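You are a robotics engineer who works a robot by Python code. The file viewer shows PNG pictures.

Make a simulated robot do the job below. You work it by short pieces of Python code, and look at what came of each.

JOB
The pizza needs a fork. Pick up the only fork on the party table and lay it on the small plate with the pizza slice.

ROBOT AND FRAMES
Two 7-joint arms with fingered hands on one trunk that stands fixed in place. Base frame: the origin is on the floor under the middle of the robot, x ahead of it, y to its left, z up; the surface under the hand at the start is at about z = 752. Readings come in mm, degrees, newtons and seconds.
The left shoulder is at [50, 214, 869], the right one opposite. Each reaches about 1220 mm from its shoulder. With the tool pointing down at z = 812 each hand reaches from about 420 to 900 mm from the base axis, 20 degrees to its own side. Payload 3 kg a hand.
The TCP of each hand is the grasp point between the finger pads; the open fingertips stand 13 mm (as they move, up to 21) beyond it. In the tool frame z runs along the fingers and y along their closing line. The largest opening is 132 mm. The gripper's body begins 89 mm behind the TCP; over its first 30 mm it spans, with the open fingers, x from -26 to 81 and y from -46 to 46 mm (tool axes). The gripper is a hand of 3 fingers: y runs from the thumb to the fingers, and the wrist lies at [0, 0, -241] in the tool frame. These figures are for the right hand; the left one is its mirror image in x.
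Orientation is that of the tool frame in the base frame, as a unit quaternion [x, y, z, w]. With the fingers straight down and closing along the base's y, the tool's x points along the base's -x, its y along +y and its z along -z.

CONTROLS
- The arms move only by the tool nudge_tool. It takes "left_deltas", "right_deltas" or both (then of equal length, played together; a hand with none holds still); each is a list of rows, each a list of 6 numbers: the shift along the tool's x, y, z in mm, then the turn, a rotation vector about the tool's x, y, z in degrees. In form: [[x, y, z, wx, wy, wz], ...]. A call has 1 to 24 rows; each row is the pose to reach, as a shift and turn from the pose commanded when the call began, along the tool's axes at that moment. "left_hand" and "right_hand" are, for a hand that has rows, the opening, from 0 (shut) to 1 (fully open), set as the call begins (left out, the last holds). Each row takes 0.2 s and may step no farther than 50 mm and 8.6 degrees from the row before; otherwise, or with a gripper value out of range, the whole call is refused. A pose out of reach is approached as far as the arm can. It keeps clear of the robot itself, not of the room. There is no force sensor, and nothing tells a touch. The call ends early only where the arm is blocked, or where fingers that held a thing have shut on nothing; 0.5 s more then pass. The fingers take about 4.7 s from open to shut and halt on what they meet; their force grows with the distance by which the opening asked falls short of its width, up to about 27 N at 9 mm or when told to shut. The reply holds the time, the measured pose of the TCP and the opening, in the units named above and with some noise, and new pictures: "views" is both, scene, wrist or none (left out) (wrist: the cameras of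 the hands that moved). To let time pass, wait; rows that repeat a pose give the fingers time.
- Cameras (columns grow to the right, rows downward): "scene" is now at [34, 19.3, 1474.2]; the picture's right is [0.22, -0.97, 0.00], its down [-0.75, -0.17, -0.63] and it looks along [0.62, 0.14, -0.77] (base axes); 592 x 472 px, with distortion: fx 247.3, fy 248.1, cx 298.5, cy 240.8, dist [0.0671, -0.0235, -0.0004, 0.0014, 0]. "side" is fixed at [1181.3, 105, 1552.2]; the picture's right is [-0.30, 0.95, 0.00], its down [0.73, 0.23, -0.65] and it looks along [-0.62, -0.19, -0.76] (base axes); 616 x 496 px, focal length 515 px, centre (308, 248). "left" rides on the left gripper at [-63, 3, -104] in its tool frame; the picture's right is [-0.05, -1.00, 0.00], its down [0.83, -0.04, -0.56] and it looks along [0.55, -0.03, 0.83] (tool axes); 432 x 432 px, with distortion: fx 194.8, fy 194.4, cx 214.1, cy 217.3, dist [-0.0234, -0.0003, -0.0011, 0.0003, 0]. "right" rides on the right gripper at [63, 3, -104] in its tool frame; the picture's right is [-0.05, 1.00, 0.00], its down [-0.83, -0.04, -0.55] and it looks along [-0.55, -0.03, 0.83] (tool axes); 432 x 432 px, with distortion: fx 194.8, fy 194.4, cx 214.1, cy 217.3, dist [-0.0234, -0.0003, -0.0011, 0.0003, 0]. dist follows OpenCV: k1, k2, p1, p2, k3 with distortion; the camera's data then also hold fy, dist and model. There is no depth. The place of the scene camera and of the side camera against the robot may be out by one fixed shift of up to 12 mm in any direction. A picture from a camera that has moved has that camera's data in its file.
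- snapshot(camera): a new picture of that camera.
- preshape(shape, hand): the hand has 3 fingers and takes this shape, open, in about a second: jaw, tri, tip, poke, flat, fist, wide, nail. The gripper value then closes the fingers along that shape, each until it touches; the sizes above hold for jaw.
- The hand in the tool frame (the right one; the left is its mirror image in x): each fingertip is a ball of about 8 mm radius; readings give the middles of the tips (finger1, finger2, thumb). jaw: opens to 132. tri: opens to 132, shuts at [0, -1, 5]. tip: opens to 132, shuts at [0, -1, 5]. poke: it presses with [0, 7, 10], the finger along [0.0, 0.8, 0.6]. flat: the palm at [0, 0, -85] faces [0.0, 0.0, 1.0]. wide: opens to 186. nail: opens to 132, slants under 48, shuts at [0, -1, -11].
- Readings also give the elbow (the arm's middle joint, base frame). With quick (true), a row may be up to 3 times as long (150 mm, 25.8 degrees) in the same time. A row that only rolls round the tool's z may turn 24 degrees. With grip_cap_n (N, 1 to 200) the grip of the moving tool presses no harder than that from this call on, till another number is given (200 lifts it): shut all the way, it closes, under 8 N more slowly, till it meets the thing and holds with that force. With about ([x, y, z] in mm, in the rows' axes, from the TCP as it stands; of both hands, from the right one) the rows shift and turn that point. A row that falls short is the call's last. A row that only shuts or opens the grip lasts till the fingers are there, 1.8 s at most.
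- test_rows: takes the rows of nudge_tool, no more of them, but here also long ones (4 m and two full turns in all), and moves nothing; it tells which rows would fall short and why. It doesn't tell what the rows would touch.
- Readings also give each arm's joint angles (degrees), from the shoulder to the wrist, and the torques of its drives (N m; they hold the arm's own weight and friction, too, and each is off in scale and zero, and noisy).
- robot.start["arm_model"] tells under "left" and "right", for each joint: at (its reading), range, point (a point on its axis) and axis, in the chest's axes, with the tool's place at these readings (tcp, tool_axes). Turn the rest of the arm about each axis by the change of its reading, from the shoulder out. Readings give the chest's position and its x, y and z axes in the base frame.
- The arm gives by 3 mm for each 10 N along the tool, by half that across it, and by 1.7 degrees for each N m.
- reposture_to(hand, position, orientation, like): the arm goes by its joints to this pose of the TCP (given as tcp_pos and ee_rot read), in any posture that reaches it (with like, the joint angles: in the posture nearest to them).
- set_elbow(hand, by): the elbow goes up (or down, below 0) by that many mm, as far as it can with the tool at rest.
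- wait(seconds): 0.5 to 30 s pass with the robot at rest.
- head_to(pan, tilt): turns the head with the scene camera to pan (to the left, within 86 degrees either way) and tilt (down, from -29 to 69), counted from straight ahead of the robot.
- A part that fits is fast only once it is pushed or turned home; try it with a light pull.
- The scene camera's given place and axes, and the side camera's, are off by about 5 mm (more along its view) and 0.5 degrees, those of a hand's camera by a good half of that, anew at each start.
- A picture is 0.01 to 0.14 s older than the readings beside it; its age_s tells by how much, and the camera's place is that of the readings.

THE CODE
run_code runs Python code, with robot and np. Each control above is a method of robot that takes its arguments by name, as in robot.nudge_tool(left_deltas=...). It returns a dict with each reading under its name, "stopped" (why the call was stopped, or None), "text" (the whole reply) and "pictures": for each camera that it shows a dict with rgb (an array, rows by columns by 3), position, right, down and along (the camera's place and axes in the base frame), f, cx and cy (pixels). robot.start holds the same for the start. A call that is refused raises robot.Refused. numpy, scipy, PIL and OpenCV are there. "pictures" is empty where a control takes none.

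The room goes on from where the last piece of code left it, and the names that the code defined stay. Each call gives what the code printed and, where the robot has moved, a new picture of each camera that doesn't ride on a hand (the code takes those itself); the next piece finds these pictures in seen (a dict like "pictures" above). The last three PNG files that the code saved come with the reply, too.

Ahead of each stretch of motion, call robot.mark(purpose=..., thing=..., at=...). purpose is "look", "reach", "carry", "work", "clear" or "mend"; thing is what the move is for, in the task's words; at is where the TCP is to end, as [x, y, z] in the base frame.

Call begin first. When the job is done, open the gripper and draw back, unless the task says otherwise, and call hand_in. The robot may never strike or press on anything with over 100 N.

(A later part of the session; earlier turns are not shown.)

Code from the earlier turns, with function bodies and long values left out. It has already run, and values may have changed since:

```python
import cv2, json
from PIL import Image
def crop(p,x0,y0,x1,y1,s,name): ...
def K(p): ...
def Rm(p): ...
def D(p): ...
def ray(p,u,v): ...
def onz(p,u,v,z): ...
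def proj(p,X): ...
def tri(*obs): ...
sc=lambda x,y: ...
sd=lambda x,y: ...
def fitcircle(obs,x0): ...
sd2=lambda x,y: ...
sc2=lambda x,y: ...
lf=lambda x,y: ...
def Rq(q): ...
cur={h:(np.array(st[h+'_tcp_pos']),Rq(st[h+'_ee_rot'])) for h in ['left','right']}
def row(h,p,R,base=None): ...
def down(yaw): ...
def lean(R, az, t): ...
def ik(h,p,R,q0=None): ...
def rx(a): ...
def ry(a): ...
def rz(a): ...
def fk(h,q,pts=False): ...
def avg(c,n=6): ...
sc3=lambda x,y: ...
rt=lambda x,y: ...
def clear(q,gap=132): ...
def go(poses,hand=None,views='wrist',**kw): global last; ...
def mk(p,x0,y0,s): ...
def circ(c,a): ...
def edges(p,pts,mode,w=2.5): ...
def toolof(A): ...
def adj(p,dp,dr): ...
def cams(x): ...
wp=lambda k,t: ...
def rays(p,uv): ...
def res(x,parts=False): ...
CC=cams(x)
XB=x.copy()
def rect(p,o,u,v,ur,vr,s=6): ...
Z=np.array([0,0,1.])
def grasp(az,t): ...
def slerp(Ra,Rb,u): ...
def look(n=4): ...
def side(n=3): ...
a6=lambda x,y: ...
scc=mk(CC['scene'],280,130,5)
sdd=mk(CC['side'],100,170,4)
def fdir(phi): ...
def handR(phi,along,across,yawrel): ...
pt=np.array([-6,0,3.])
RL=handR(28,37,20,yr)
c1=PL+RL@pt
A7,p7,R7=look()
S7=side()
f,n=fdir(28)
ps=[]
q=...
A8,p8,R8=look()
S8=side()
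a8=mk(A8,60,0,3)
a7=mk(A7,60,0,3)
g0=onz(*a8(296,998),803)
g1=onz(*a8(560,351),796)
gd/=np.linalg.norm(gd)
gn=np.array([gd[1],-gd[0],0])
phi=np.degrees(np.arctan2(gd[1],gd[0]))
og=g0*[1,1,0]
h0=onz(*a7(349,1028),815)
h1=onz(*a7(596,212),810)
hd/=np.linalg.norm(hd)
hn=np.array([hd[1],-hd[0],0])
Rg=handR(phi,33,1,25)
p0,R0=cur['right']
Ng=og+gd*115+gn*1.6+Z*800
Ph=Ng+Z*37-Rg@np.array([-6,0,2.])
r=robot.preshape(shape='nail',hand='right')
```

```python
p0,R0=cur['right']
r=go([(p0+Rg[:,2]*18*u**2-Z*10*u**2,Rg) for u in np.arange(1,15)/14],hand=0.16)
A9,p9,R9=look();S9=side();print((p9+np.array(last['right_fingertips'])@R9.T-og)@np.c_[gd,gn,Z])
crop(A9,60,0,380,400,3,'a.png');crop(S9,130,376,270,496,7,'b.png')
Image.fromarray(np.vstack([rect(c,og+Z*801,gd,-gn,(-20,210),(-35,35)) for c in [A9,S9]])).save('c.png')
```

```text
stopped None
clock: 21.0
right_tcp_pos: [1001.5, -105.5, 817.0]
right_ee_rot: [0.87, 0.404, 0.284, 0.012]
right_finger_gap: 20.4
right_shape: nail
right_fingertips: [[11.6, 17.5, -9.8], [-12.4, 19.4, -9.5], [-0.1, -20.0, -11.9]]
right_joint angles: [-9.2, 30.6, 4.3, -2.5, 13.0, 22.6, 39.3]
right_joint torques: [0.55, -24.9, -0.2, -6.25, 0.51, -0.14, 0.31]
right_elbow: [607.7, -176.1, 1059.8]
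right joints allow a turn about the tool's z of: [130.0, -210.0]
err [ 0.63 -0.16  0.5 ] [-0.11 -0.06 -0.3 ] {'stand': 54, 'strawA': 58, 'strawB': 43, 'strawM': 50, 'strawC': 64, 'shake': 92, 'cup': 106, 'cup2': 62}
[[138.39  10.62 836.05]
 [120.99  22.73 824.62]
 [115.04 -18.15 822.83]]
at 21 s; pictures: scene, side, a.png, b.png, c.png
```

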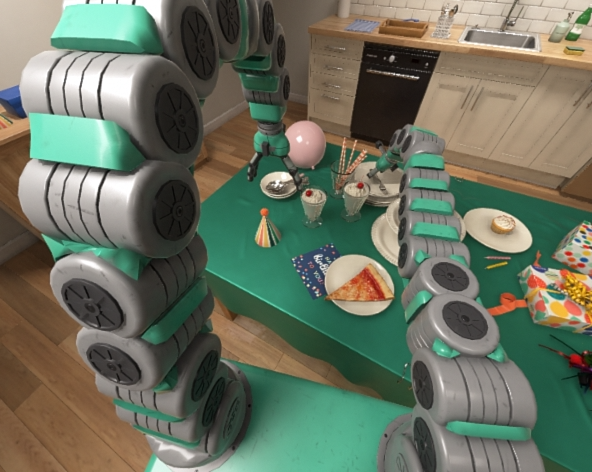

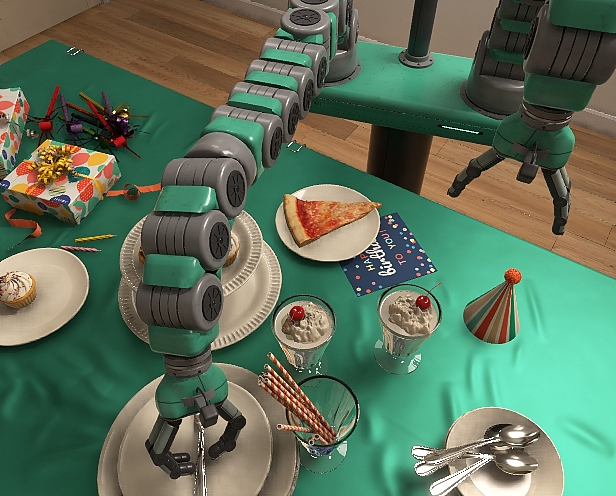

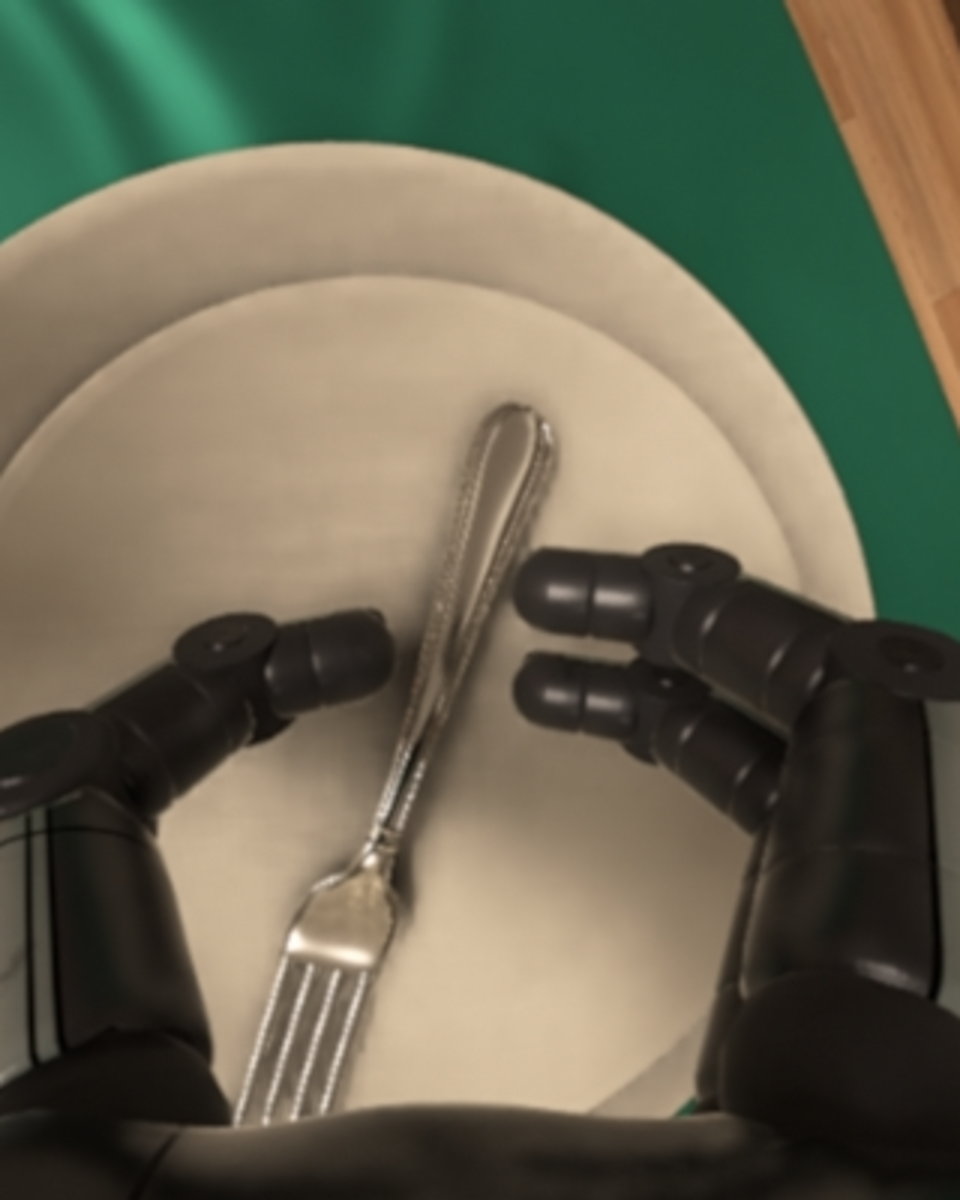

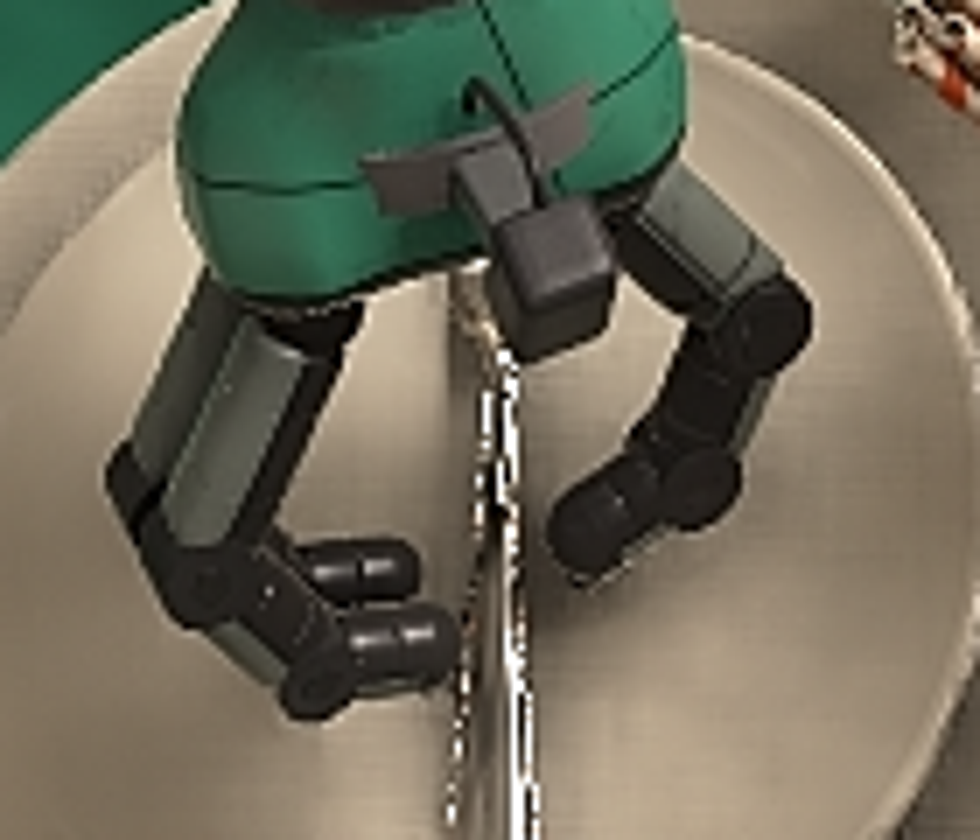

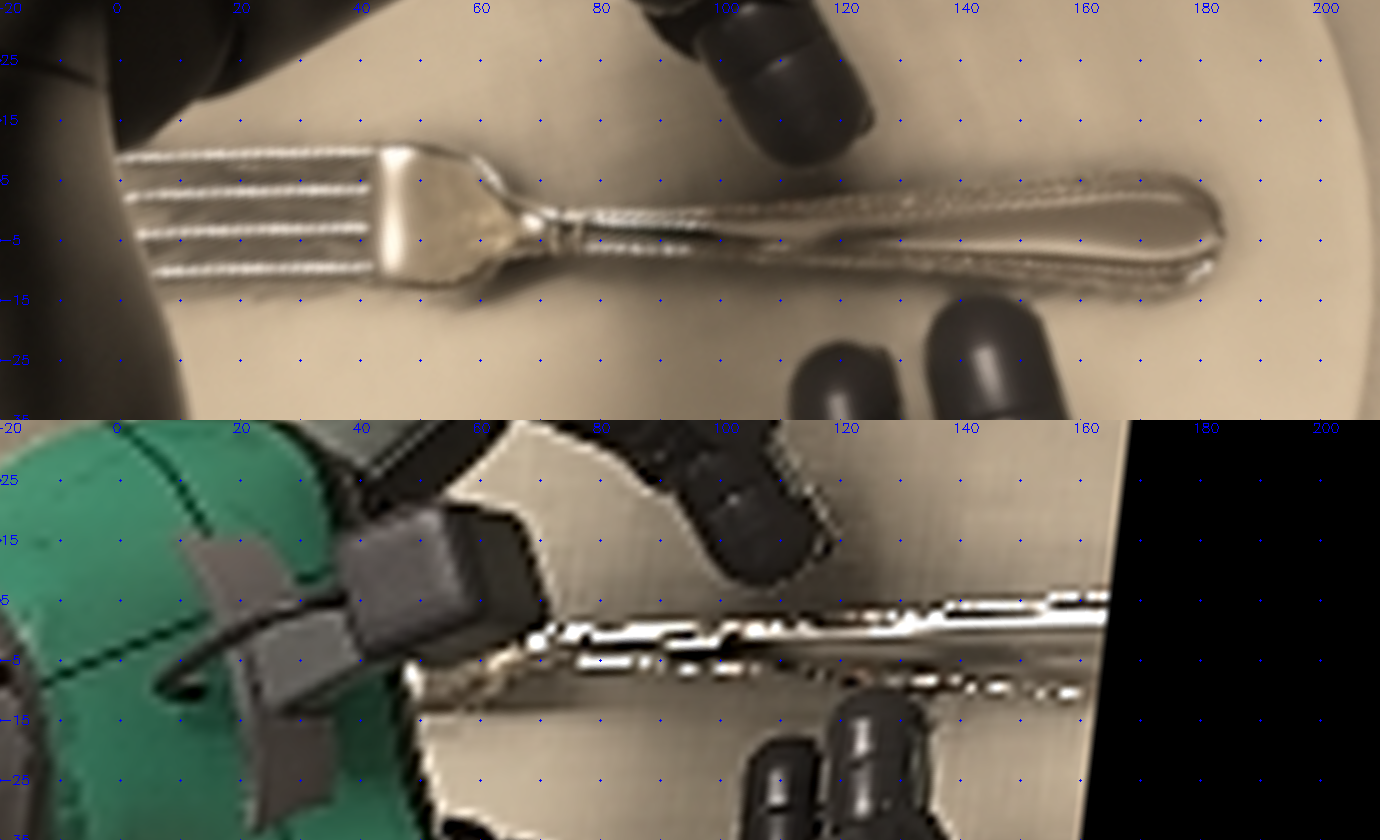

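```python
p0,R0=cur['right'];d=-Z*23-gd*1+gn*0.5
q,e=ik('right',p0+d,Rg,last['right_joint angles']);print(e,clear(q,20));assert min(clear(q,20).values())>20
r=go([(p0+d*u,Rg) for u in [.35,.65,.85,.95,1]])
A9,p9,R9=look();S9=side();print(p9-cur['right'][0],(p9+np.array(last['right_fingertips'])@R9.T-og)@np.c_[gd,gn,Z])
Image.fromarray(np.vstack([rect(c,og+Z*801,gd,-gn,(-20,210),(-45,45)) for c in [A9,S9]])).save('c.png')
```

```text
1.8379205498291884e-05 {'stand': 43, 'strawA': 58, 'strawB': 53, 'strawM': 60, 'strawC': 75, 'shake': 89, 'cup': 91, 'cup2': 49}
stopped None
clock: 22.2
right_tcp_pos: [1002.1, -105.7, 795.9]
right_ee_rot: [0.87, 0.402, 0.285, 0.01]
right_finger_gap: 20.3
right_shape: nail
right_fingertips: [[11.6, 17.5, -9.8], [-12.4, 19.4, -9.5], [-0.1, -20.0, -11.9]]
right_joint angles: [-9.0, 31.0, 4.3, -2.2, 13.5, 21.8, 38.6]
right_joint torques: [1.14, -18.51, -0.41, 0.48, 0.33, 0.59, 0.26]
right_elbow: [608.4, -177.8, 1047.0]
right joints allow a turn about the tool's z of: [130.0, -210.0]
err [1.94 0.5  2.4 ] [-0.02  0.13 -0.04] {'stand': 40, 'strawA': 58, 'strawB': 53, 'strawM': 60, 'strawC': 74, 'shake': 90, 'cup': 90, 'cup2': 46}
[1.61 0.19 2.28] [[138.48  10.82 813.98]
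 [121.11  22.94 802.53]
 [115.14 -17.94 800.72]]
at 22 s; pictures: scene, side, c.png
```

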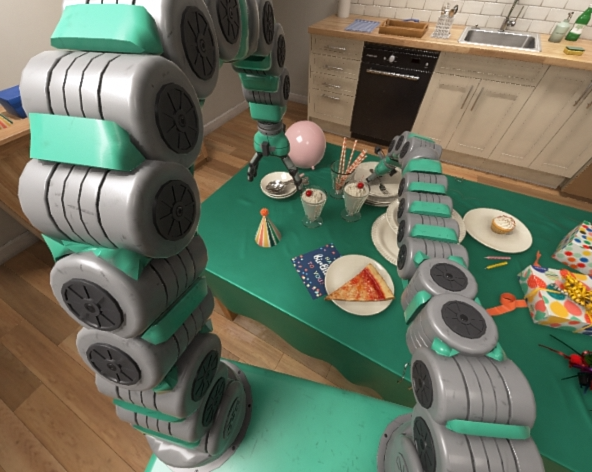

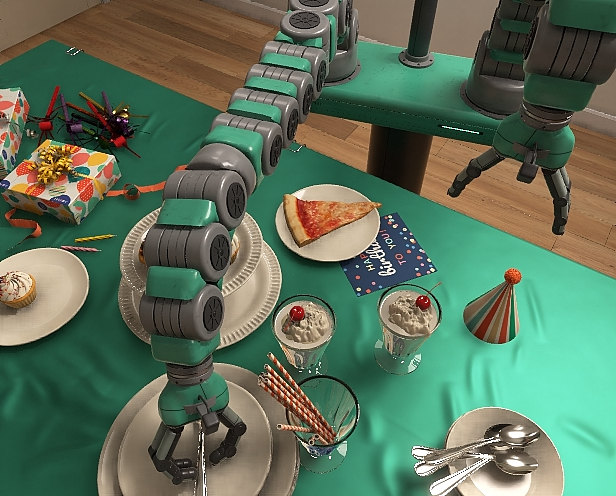

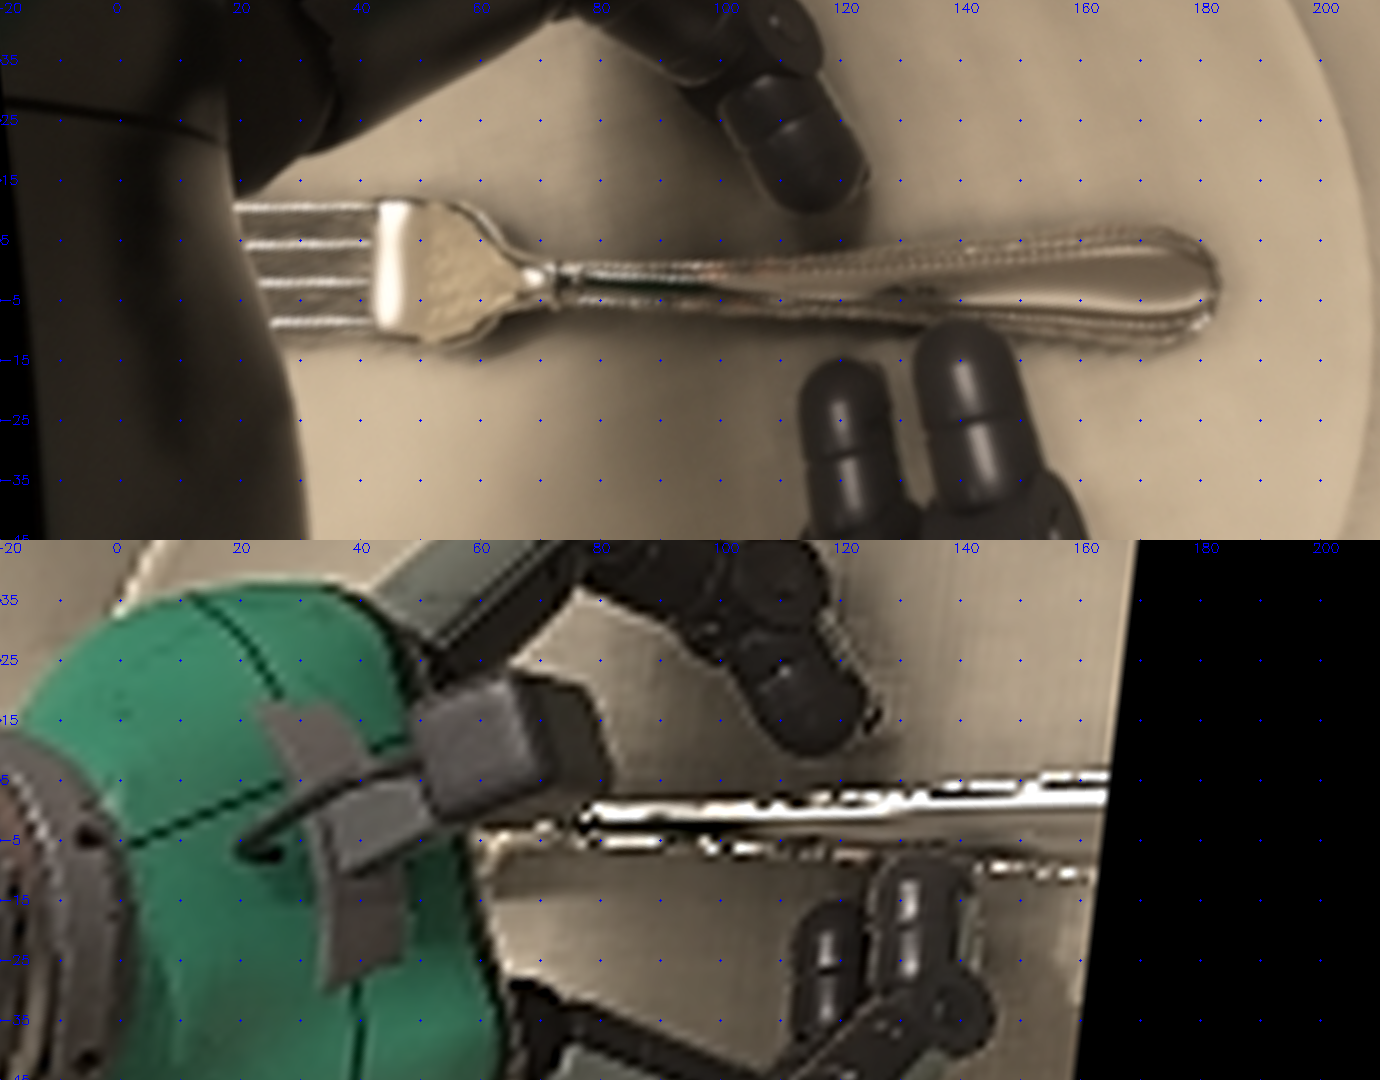

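```python
p0,R0=cur['right']
r=go([(p0,Rg)]*2,hand=0,grip_cap_n=6)
B0,pb,Rb=look();SB=side();print(pb-cur['right'][0],(pb+np.array(last['right_fingertips'])@Rb.T-og)@np.c_[gd,gn,Z])
Image.fromarray(np.vstack([rect(c,og+Z*801,gd,-gn,(-20,210),(-45,45)) for c in [B0,SB]])).save('c.png')
```

```text
stopped None
clock: 23.9
right_tcp_pos: [1001.7, -106.1, 795.0]
right_ee_rot: [0.87, 0.404, 0.284, 0.012]
right_finger_gap: 2.4
right_shape: nail
right_fingertips: [[13.0, 4.8, -12.1], [-11.4, 9.1, -11.1], [0.1, -10.8, -13.0]]
right_joint angles: [-9.1, 31.0, 4.3, -2.2, 13.4, 21.7, 38.5]
right_joint torques: [0.2, -21.15, -0.94, -1.71, 0.43, 0.8, 0.29]
right_elbow: [607.9, -177.7, 1048.4]
right joints allow a turn about the tool's z of: [130.0, -210.0]
err [1.54 0.1  1.5 ] [-0.11 -0.06 -0.3 ] {'stand': 41, 'strawA': 57, 'strawB': 52, 'strawM': 59, 'strawC': 73, 'shake': 89, 'cup': 91, 'cup2': 46}
[2.52 0.44 0.49] [[134.69  -1.12 811.64]
 [118.27  13.35 799.99]
 [118.88  -9.6  802.23]]
at 24 s; pictures: scene, side, c.png
```

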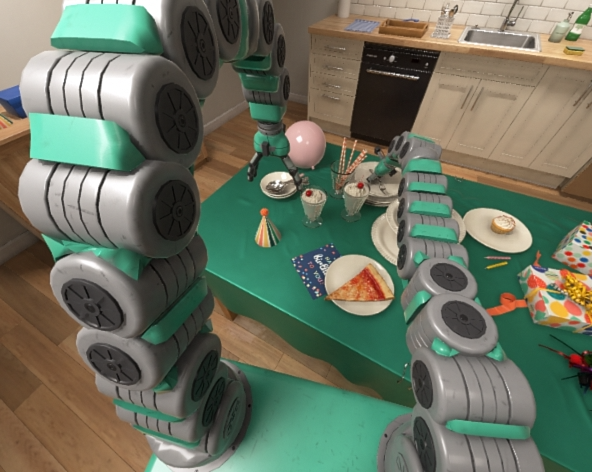

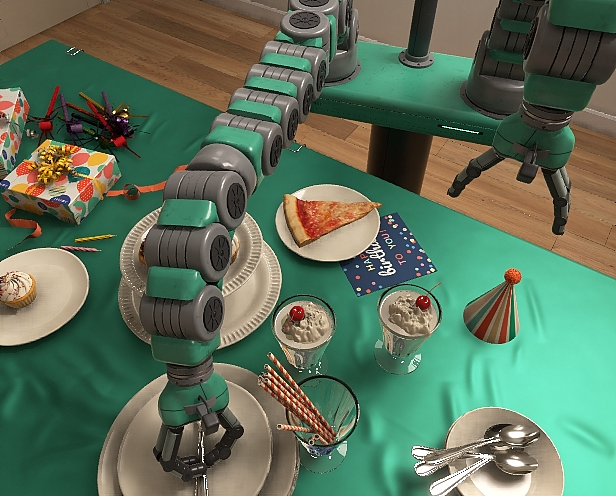

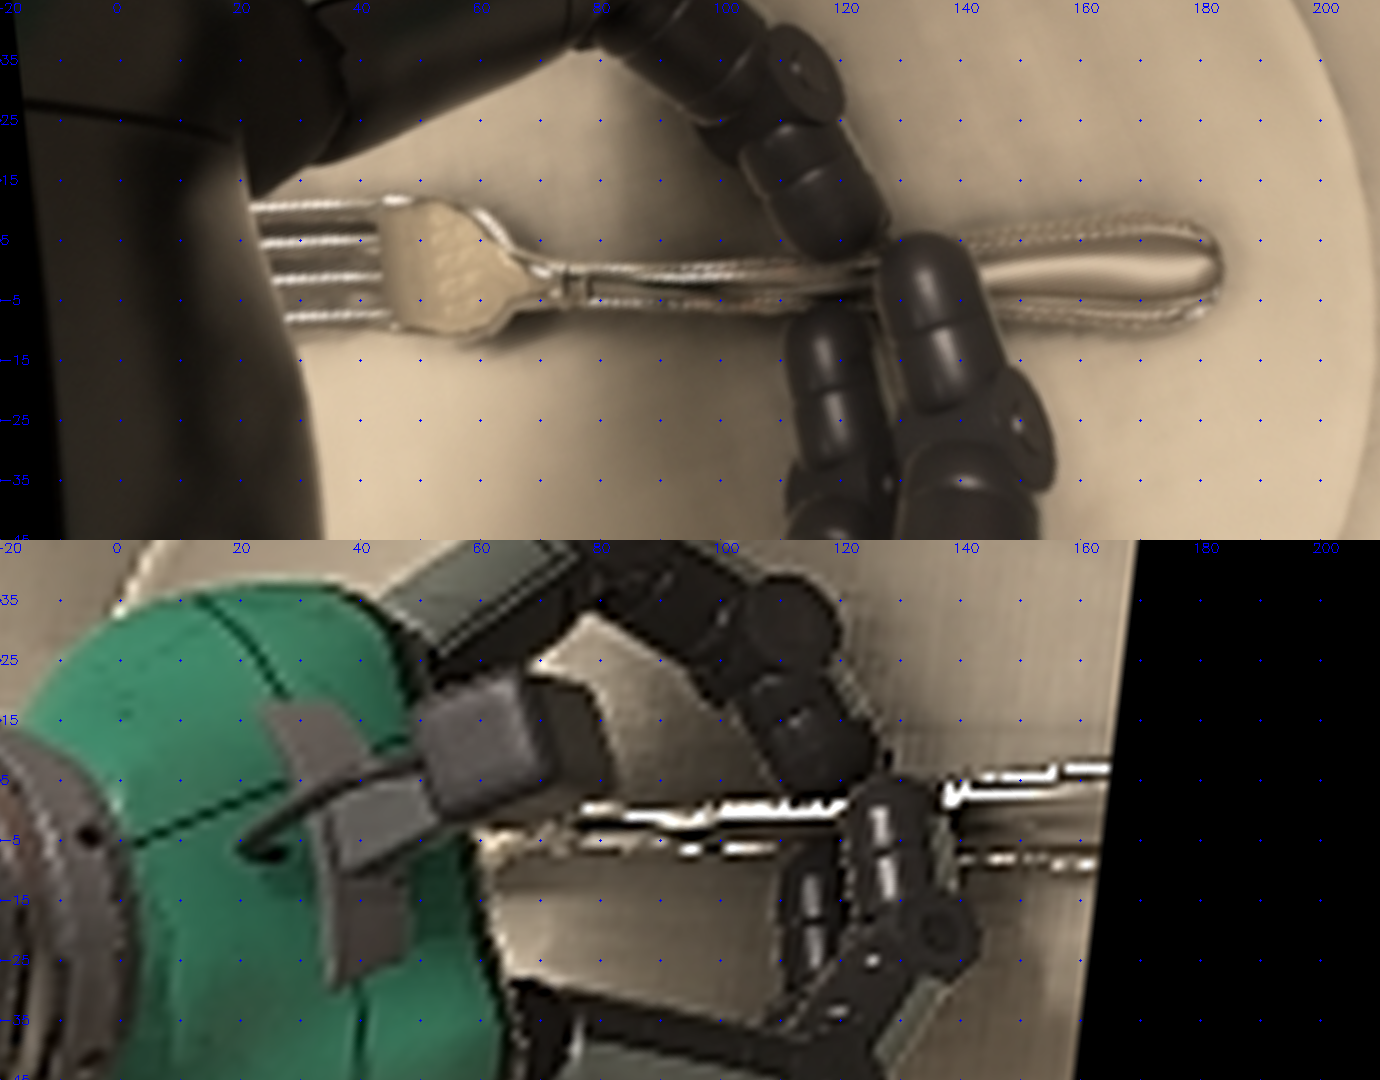

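```python
robot.mark(purpose='carry',thing='fork',at=[490,-25,765])
p0,R0=cur['right'];Pgrip=pb.copy()
r=go([(p0+Z*h+np.array([-.15*h,0,0]),Rg) for h in [3,9,17,25,33,40,44]])
B1,pb1,Rb1=look();SB1=side()
Image.fromarray(np.hstack([cv2.resize(a['rgb'][80:400,110:310],None,fx=3,fy=3,interpolation=cv2.INTER_CUBIC) for a in [B0,B1]])).save('a.png')
crop(SB1,100,330,290,496,5,'b.png');CB1=adj(avg('scene',4),XB[12:15],XB[15:18]);crop(CB1,335,130,425,220,10,'c.png')
```

```text
stopped None
clock: 25.8
right_tcp_pos: [993.2, -106.6, 836.7]
right_ee_rot: [0.87, 0.403, 0.285, 0.011]
right_finger_gap: 0.5
right_shape: nail
right_fingertips: [[13.0, 4.8, -12.1], [-12.0, 6.9, -10.9], [-0.1, -10.7, -12.2]]
right_joint angles: [-9.8, 28.3, 4.8, 0.4, 12.5, 21.0, 37.8]
right_joint torques: [1.19, -25.81, -0.18, -5.75, 0.49, -0.32, 0.34]
right_elbow: [598.4, -174.0, 1099.8]
right joints allow a turn about the tool's z of: [130.0, -220.0]
err [-0.36 -0.4  -0.8 ] [-0.09  0.09 -0.17] {'stand': 80, 'strawA': 55, 'strawB': 39, 'strawM': 50, 'strawC': 65, 'shake': 91, 'cup': 125, 'cup2': 94}
at 26 s; pictures: scene, side, a.png, b.png, c.png
```

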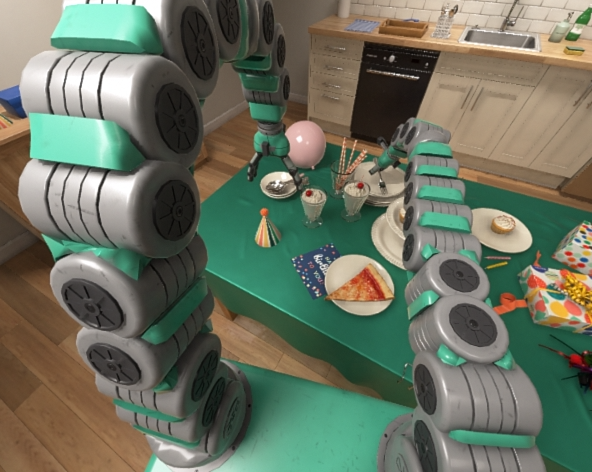

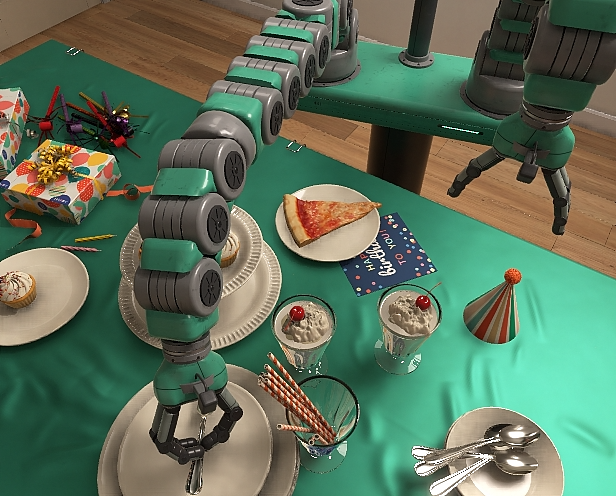

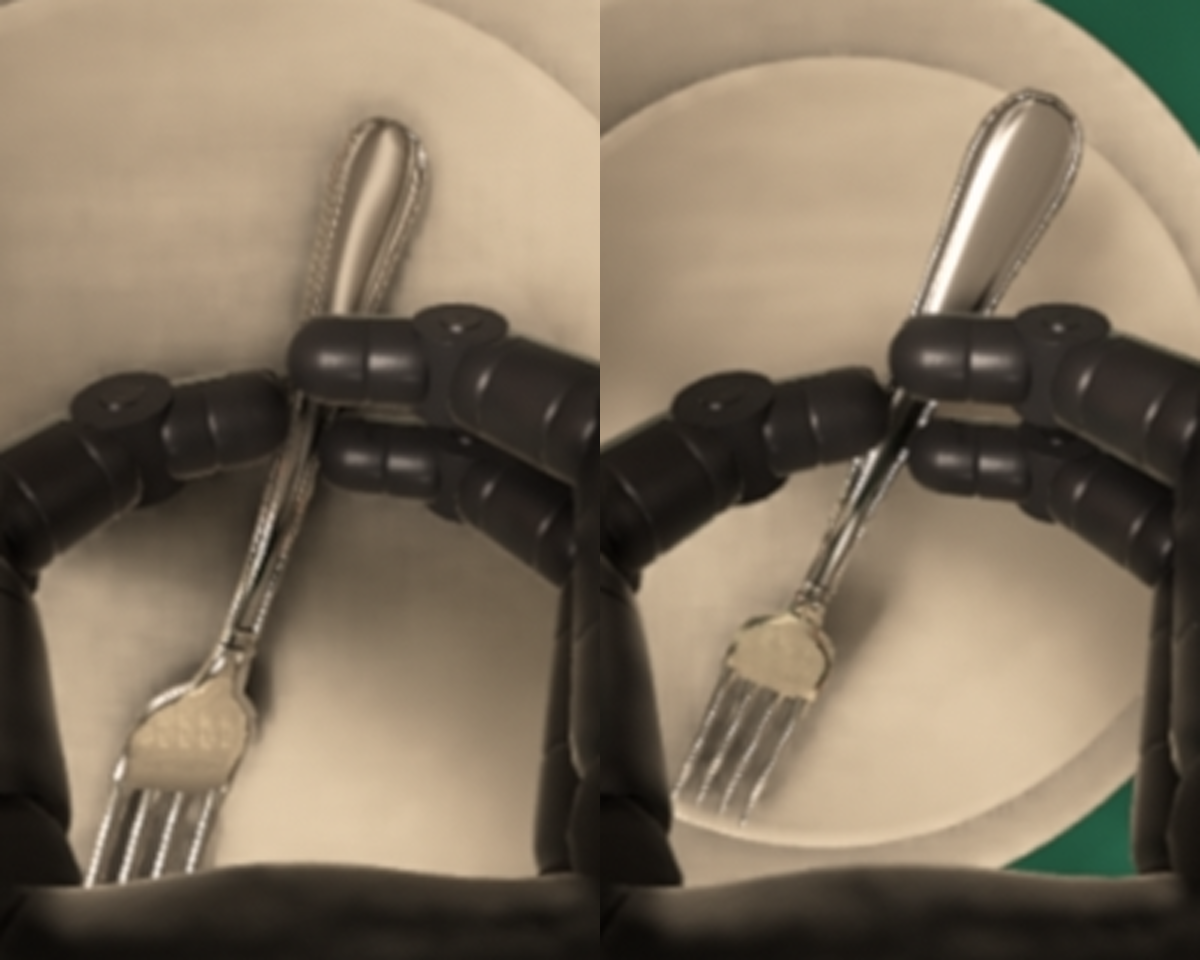

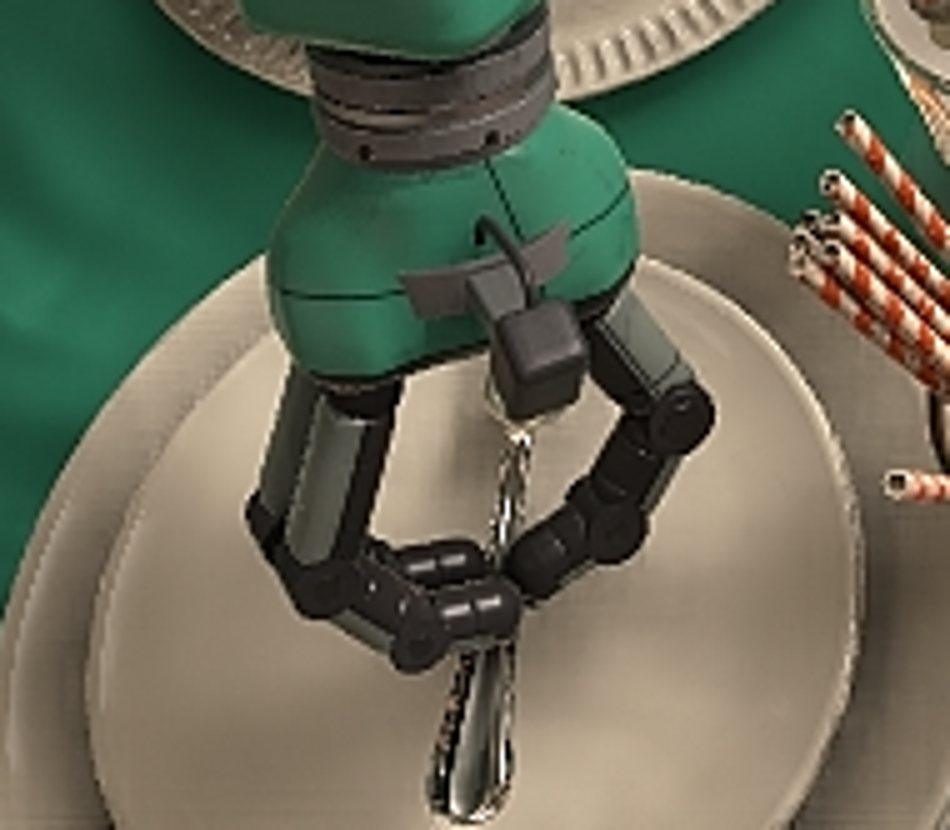

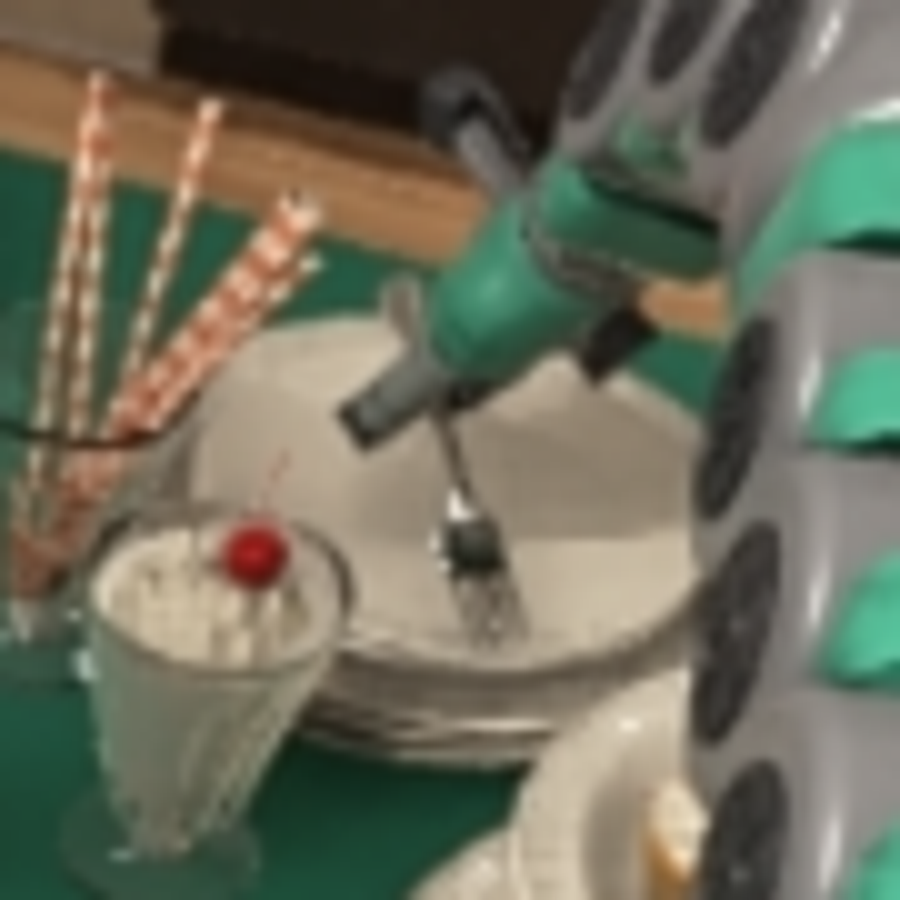

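```python
b1=lambda x,y:mk(B1,110,80,3)(x-600,y);sb1=mk(SB1,100,330,5);cb1=mk(CB1,335,130,10)
e1=tri(b1(1042,90),sb1(466,826),cb1(392,278));t1=tri(b1(708,811),cb1(500,645));h1=tri(b1(770,690),cb1(476,578));nk=tri(b1(812,597),sb1(519,445))
print(e1,t1,h1,nk,np.linalg.norm(e1[0]-t1[0]))
tw=pb1+np.array(last['right_fingertips'])@Rb1.T;print(tw)
u=e1[0]-t1[0];u/=np.linalg.norm(u);v=np.cross(u,Z);v/=np.linalg.norm(v);w=np.cross(v,u)
print(np.degrees(np.arcsin(u[2])),np.degrees(np.arctan2(u[1],u[0])),(np.vstack([tw,h1[0],nk[0]])-t1[0])@np.c_[u,v,w])
crop(B1,165,165,265,265,9,'a.png');crop(B0,165,165,265,265,9,'b.png');crop(B1,115,260,235,380,7,'c.png')
```

```text
(array([1047.3,  -86.9,  855.4]), [0.5, 0.8, 0.4]) (array([ 878.2, -150. ,  802.9]), [1.5, 1.5]) (array([ 914.3, -139.1,  806.7]), [1.6, 1.6]) (array([ 941.5, -129.7,  815.8]), [0.1, 0.1]) 187.9698646060053
[[ 997.56 -103.48  855.74]
 [ 986.79 -122.34  843.12]
 [ 980.01 -102.32  845.6 ]]
16.218436311702987 20.463159334558767 [[137.75  -1.85  14.96]
 [118.21  12.05   7.5 ]
 [119.52  -9.08   9.7 ]
 [ 37.2    2.41  -6.86]
 [ 67.36   3.11  -6.16]]
at 26 s; pictures: a.png, b.png, c.png
```

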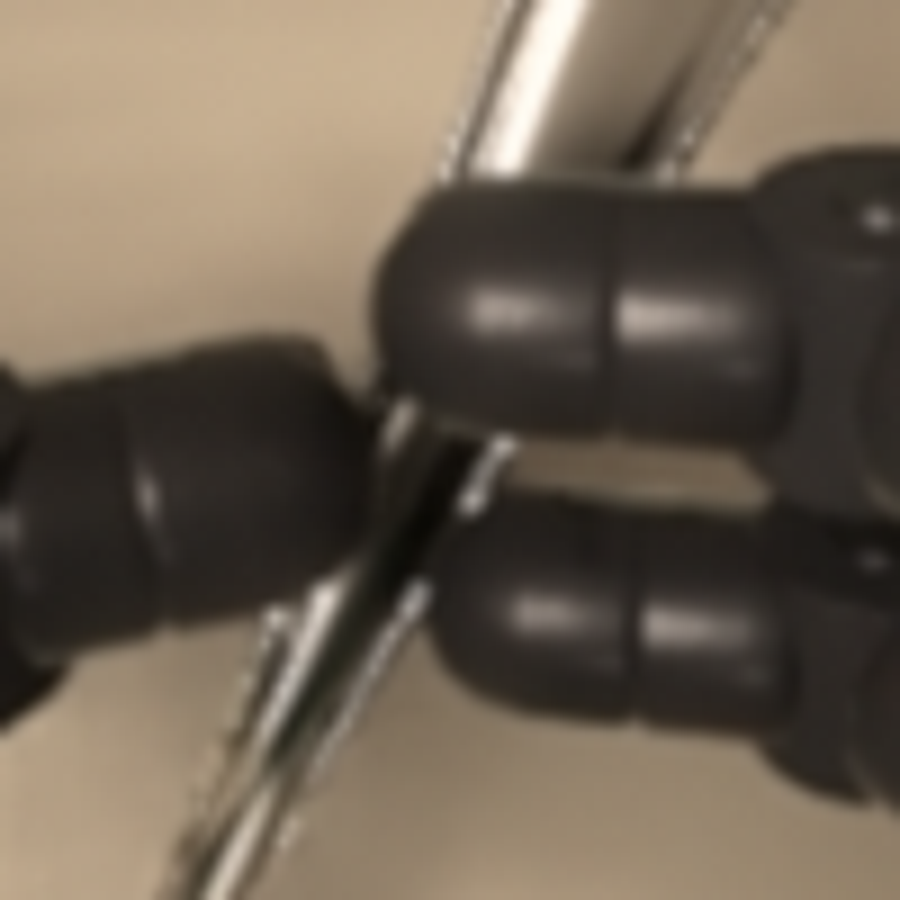

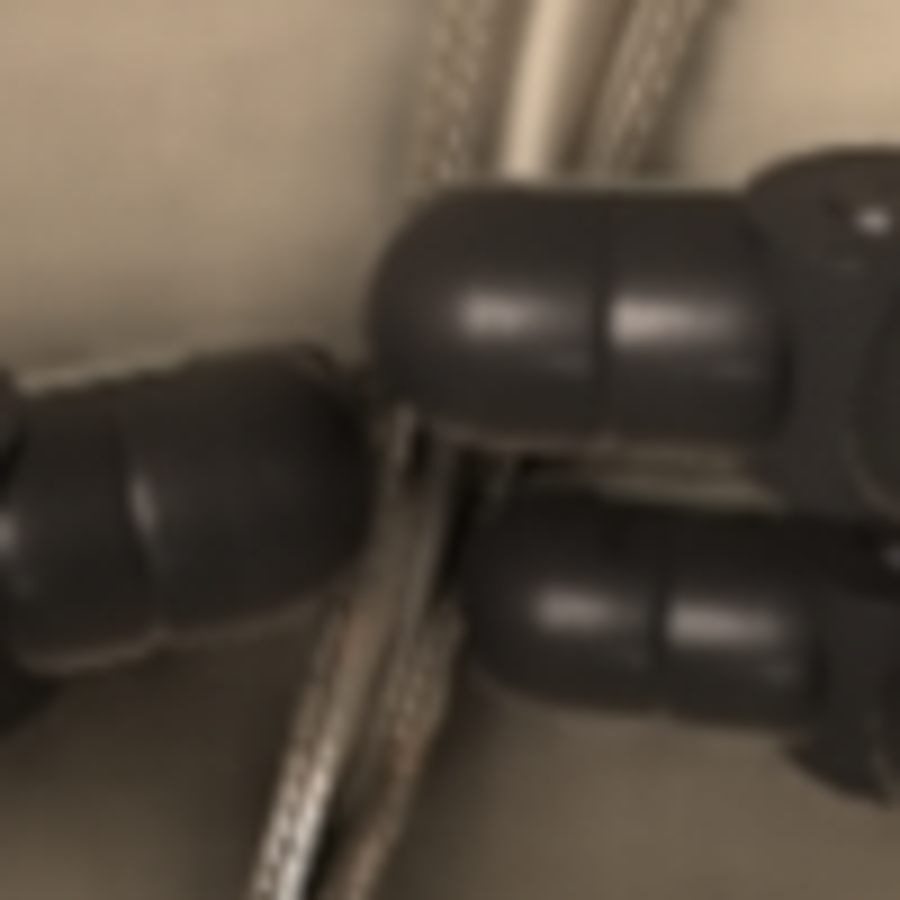

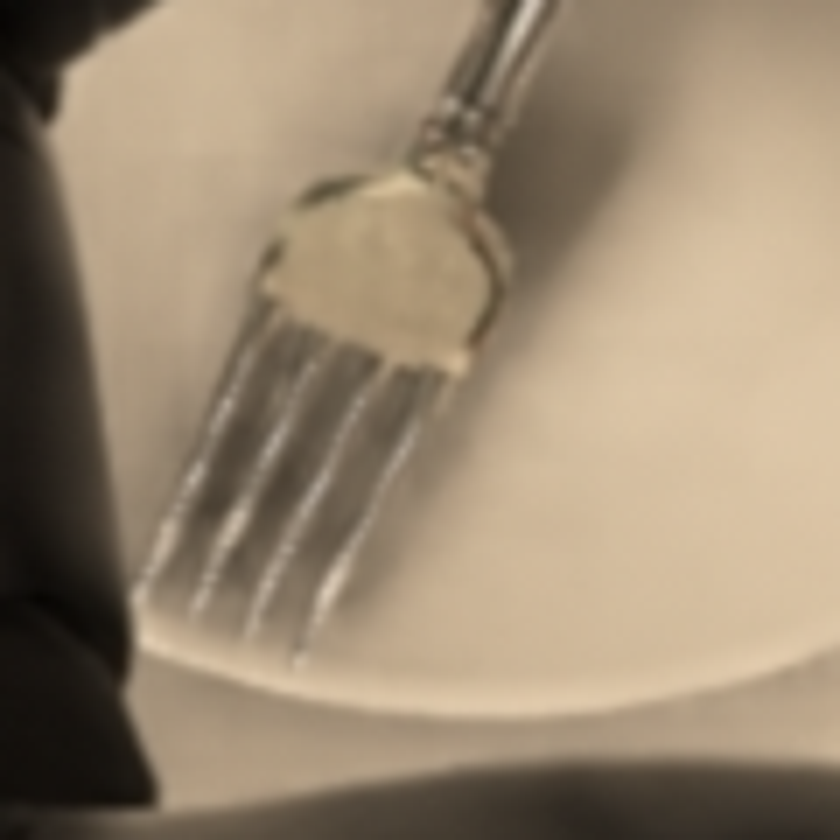

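```python
p0,R0=cur['right']
r=go([(p0+Z*h,Rg) for h in [4,12,20,28,36,42,45]])
B2,pb2,Rb2=look();SB2=side()
Image.fromarray(np.hstack([cv2.resize(a['rgb'][60:380,110:310],None,fx=3,fy=3,interpolation=cv2.INTER_CUBIC) for a in [B1,B2]])).save('a.png')
crop(SB2,100,330,290,496,5,'b.png');CB2=adj(avg('scene',4),XB[12:15],XB[15:18]);crop(CB2,335,120,425,210,10,'c.png')
```

```text
stopped None
clock: 27.5
right_tcp_pos: [994.1, -105.3, 882.3]
right_ee_rot: [0.871, 0.402, 0.284, 0.012]
right_finger_gap: 0.0
right_shape: nail
right_fingertips: [[11.9, 3.9, -12.2], [-12.0, 6.9, -10.9], [-0.1, -10.7, -12.2]]
right_joint angles: [-9.3, 28.9, 4.4, -2.6, 11.9, 24.3, 40.3]
right_joint torques: [0.62, -24.79, -0.15, -6.91, 0.53, -0.28, 0.2]
right_elbow: [598.8, -175.8, 1106.4]
right joints allow a turn about the tool's z of: [130.0, -210.0]
err [ 0.54  0.9  -0.2 ] [-0.17 -0.09 -0.06] {'stand': 98, 'strawA': 49, 'strawB': 34, 'strawM': 55, 'strawC': 72, 'shake': 107, 'cup': 152, 'cup2': 112}
at 28 s; pictures: scene, side, a.png, b.png, c.png
```

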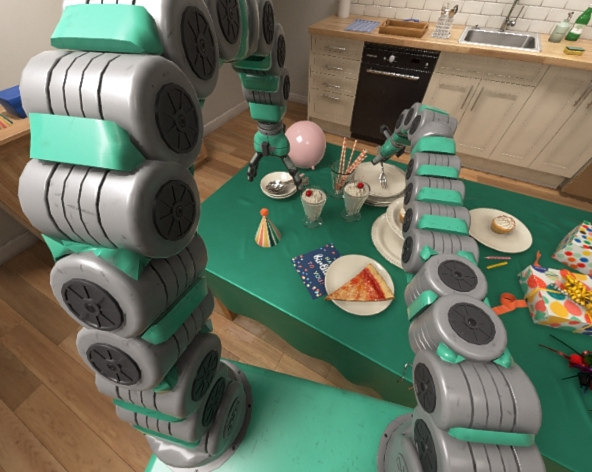

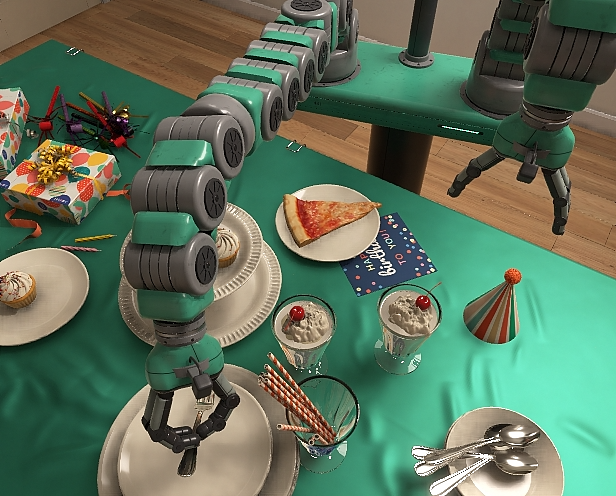

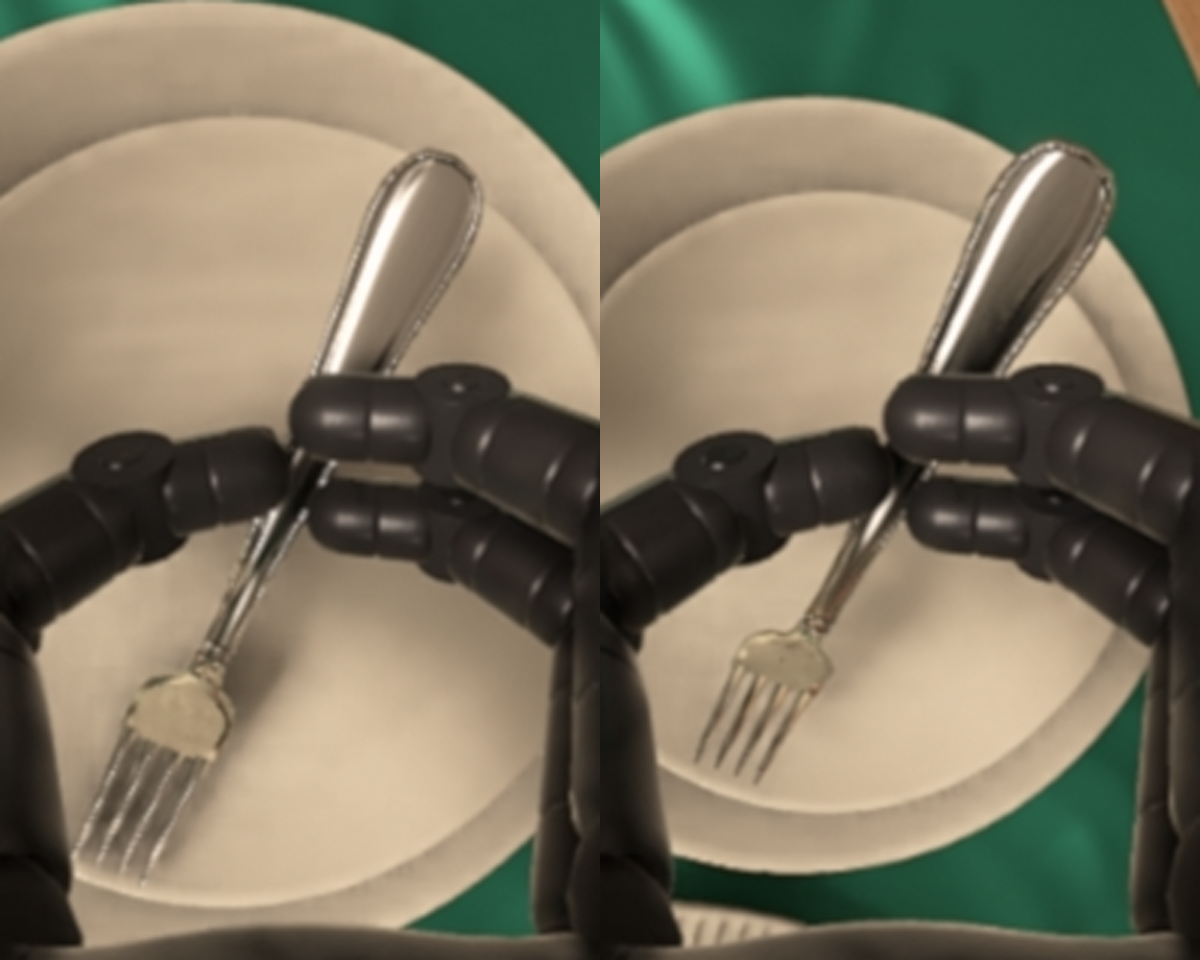

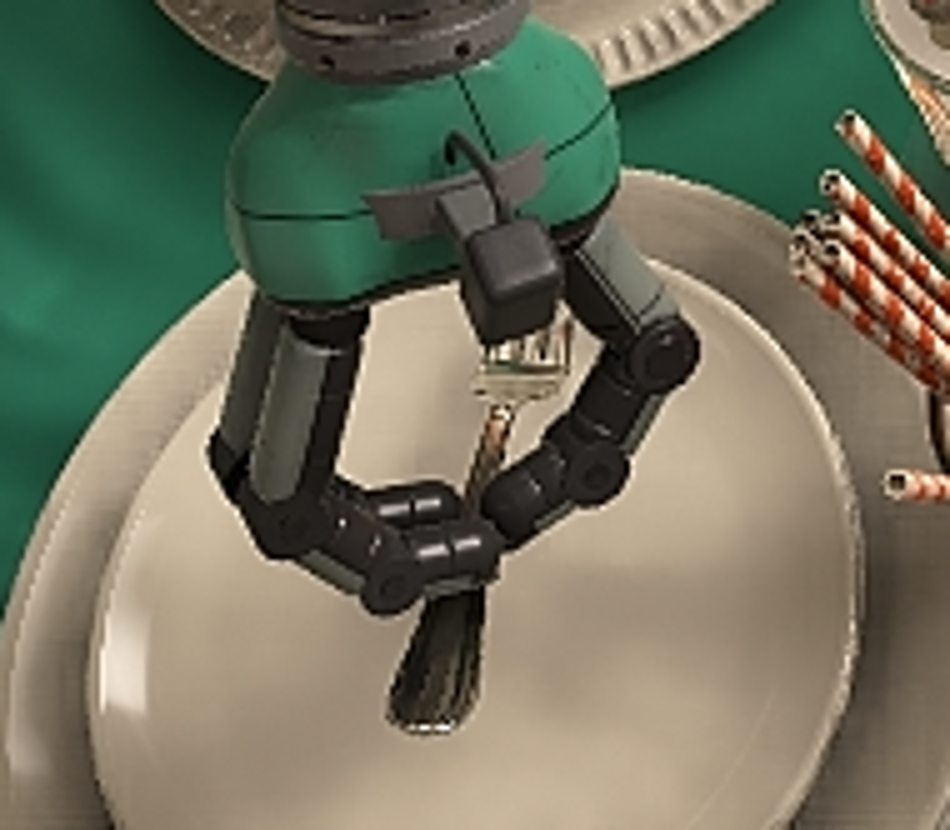

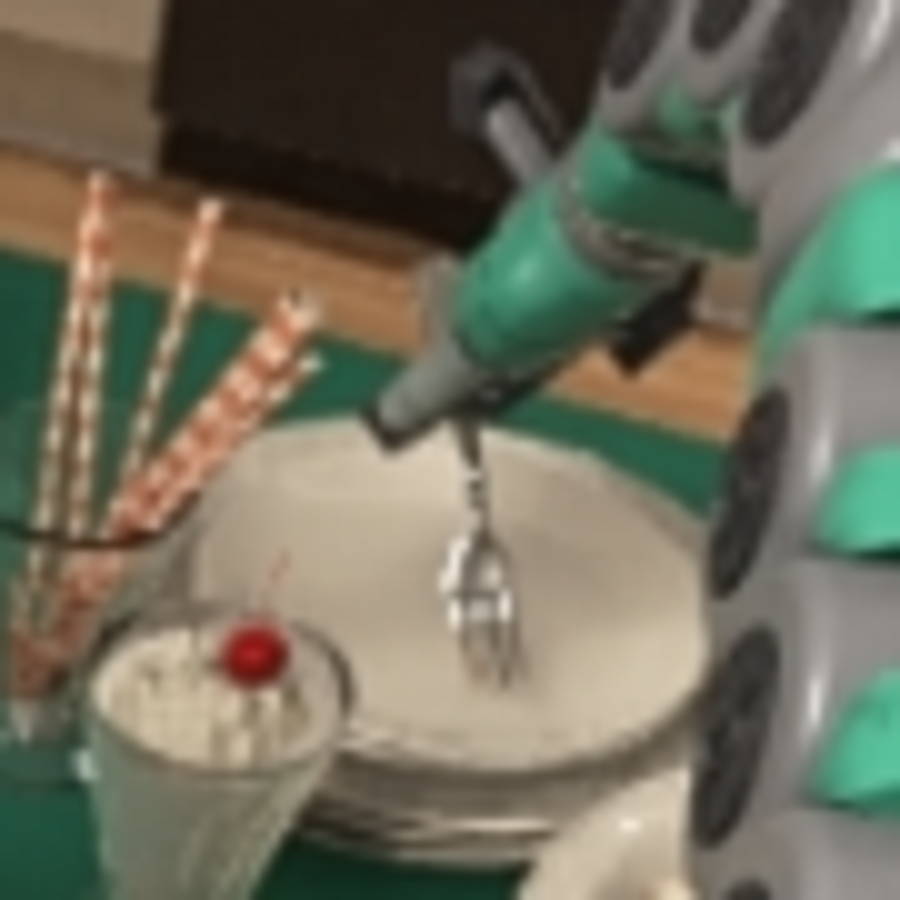

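```python
b2=lambda x,y:mk(B2,110,60,3)(x-600,y);sb2=mk(SB2,100,330,5);cb2=mk(CB2,335,120,10)
e2=tri(b2(1075,143),sb2(426,736),cb2(440,257));t2=tri(b2(725,775),cb2(493,688));h2=tri(b2(777,680),cb2(481,620));nk=tri(b2(819,622),sb2(503,412))
print(e2,t2,h2,nk,np.linalg.norm(e2[0]-t2[0]))
tw=pb2+np.array(last['right_fingertips'])@Rb2.T
u=e2[0]-t2[0];u/=np.linalg.norm(u);v=np.cross(u,Z);v/=np.linalg.norm(v);w=np.cross(v,u)
print(np.degrees(np.arcsin(u[2])),np.degrees(np.arctan2(u[1],u[0])),(np.vstack([tw,h2[0],nk[0]])-t2[0])@np.c_[u,v,w])
pp=fitcircle([sdd(910,56),sdd(700,200),sdd(910,368),sdd(1122,215),sdd(1060,320),sdd(760,315),sdd(1050,100),scc(370,621),scc(222,750),scc(425,928),scc(572,790),scc(300,893),scc(520,682),scc(275,655)],[475,-75,770,100]);print(pp)
ex,ey=np.array([1.,0,0]),np.array([0,1.,0])
Image.fromarray(np.hstack([rect(c,Z*764,ex,ey,(340,600),(-210,60),3) for c in [CC['side'],CC['scene']]])).save('a.png')
crop(B2,165,165,265,265,9,'b.png')
```

```text
(array([1043.4,  -90.3,  912.9]), [0.7, 1.4, 2.0]) (array([ 889.4, -142.8,  821.7]), [2.1, 2.1]) (array([ 923.1, -134.5,  828.3]), [0.9, 0.9]) (array([ 949.7, -123.7,  861.2]), [0.9, 0.9]) 186.51994531416747
29.271969224204874 18.824710018240058 [[137.39  -2.38  10.99]
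 [118.4   12.19   7.96]
 [119.69  -8.96  10.07]
 [ 33.39   3.02 -11.15]
 [ 74.48   1.38   3.54]]
(array([464.54, -80.54, 771.21, 109.45]), array([ 1.4, -0.9,  2. , -0.4, -1.2, -1. , -1.3,  1.9,  0.2, -1. , -1.3,
        2.6,  1.3, -2.3]))
at 28 s; pictures: a.png, b.png
```

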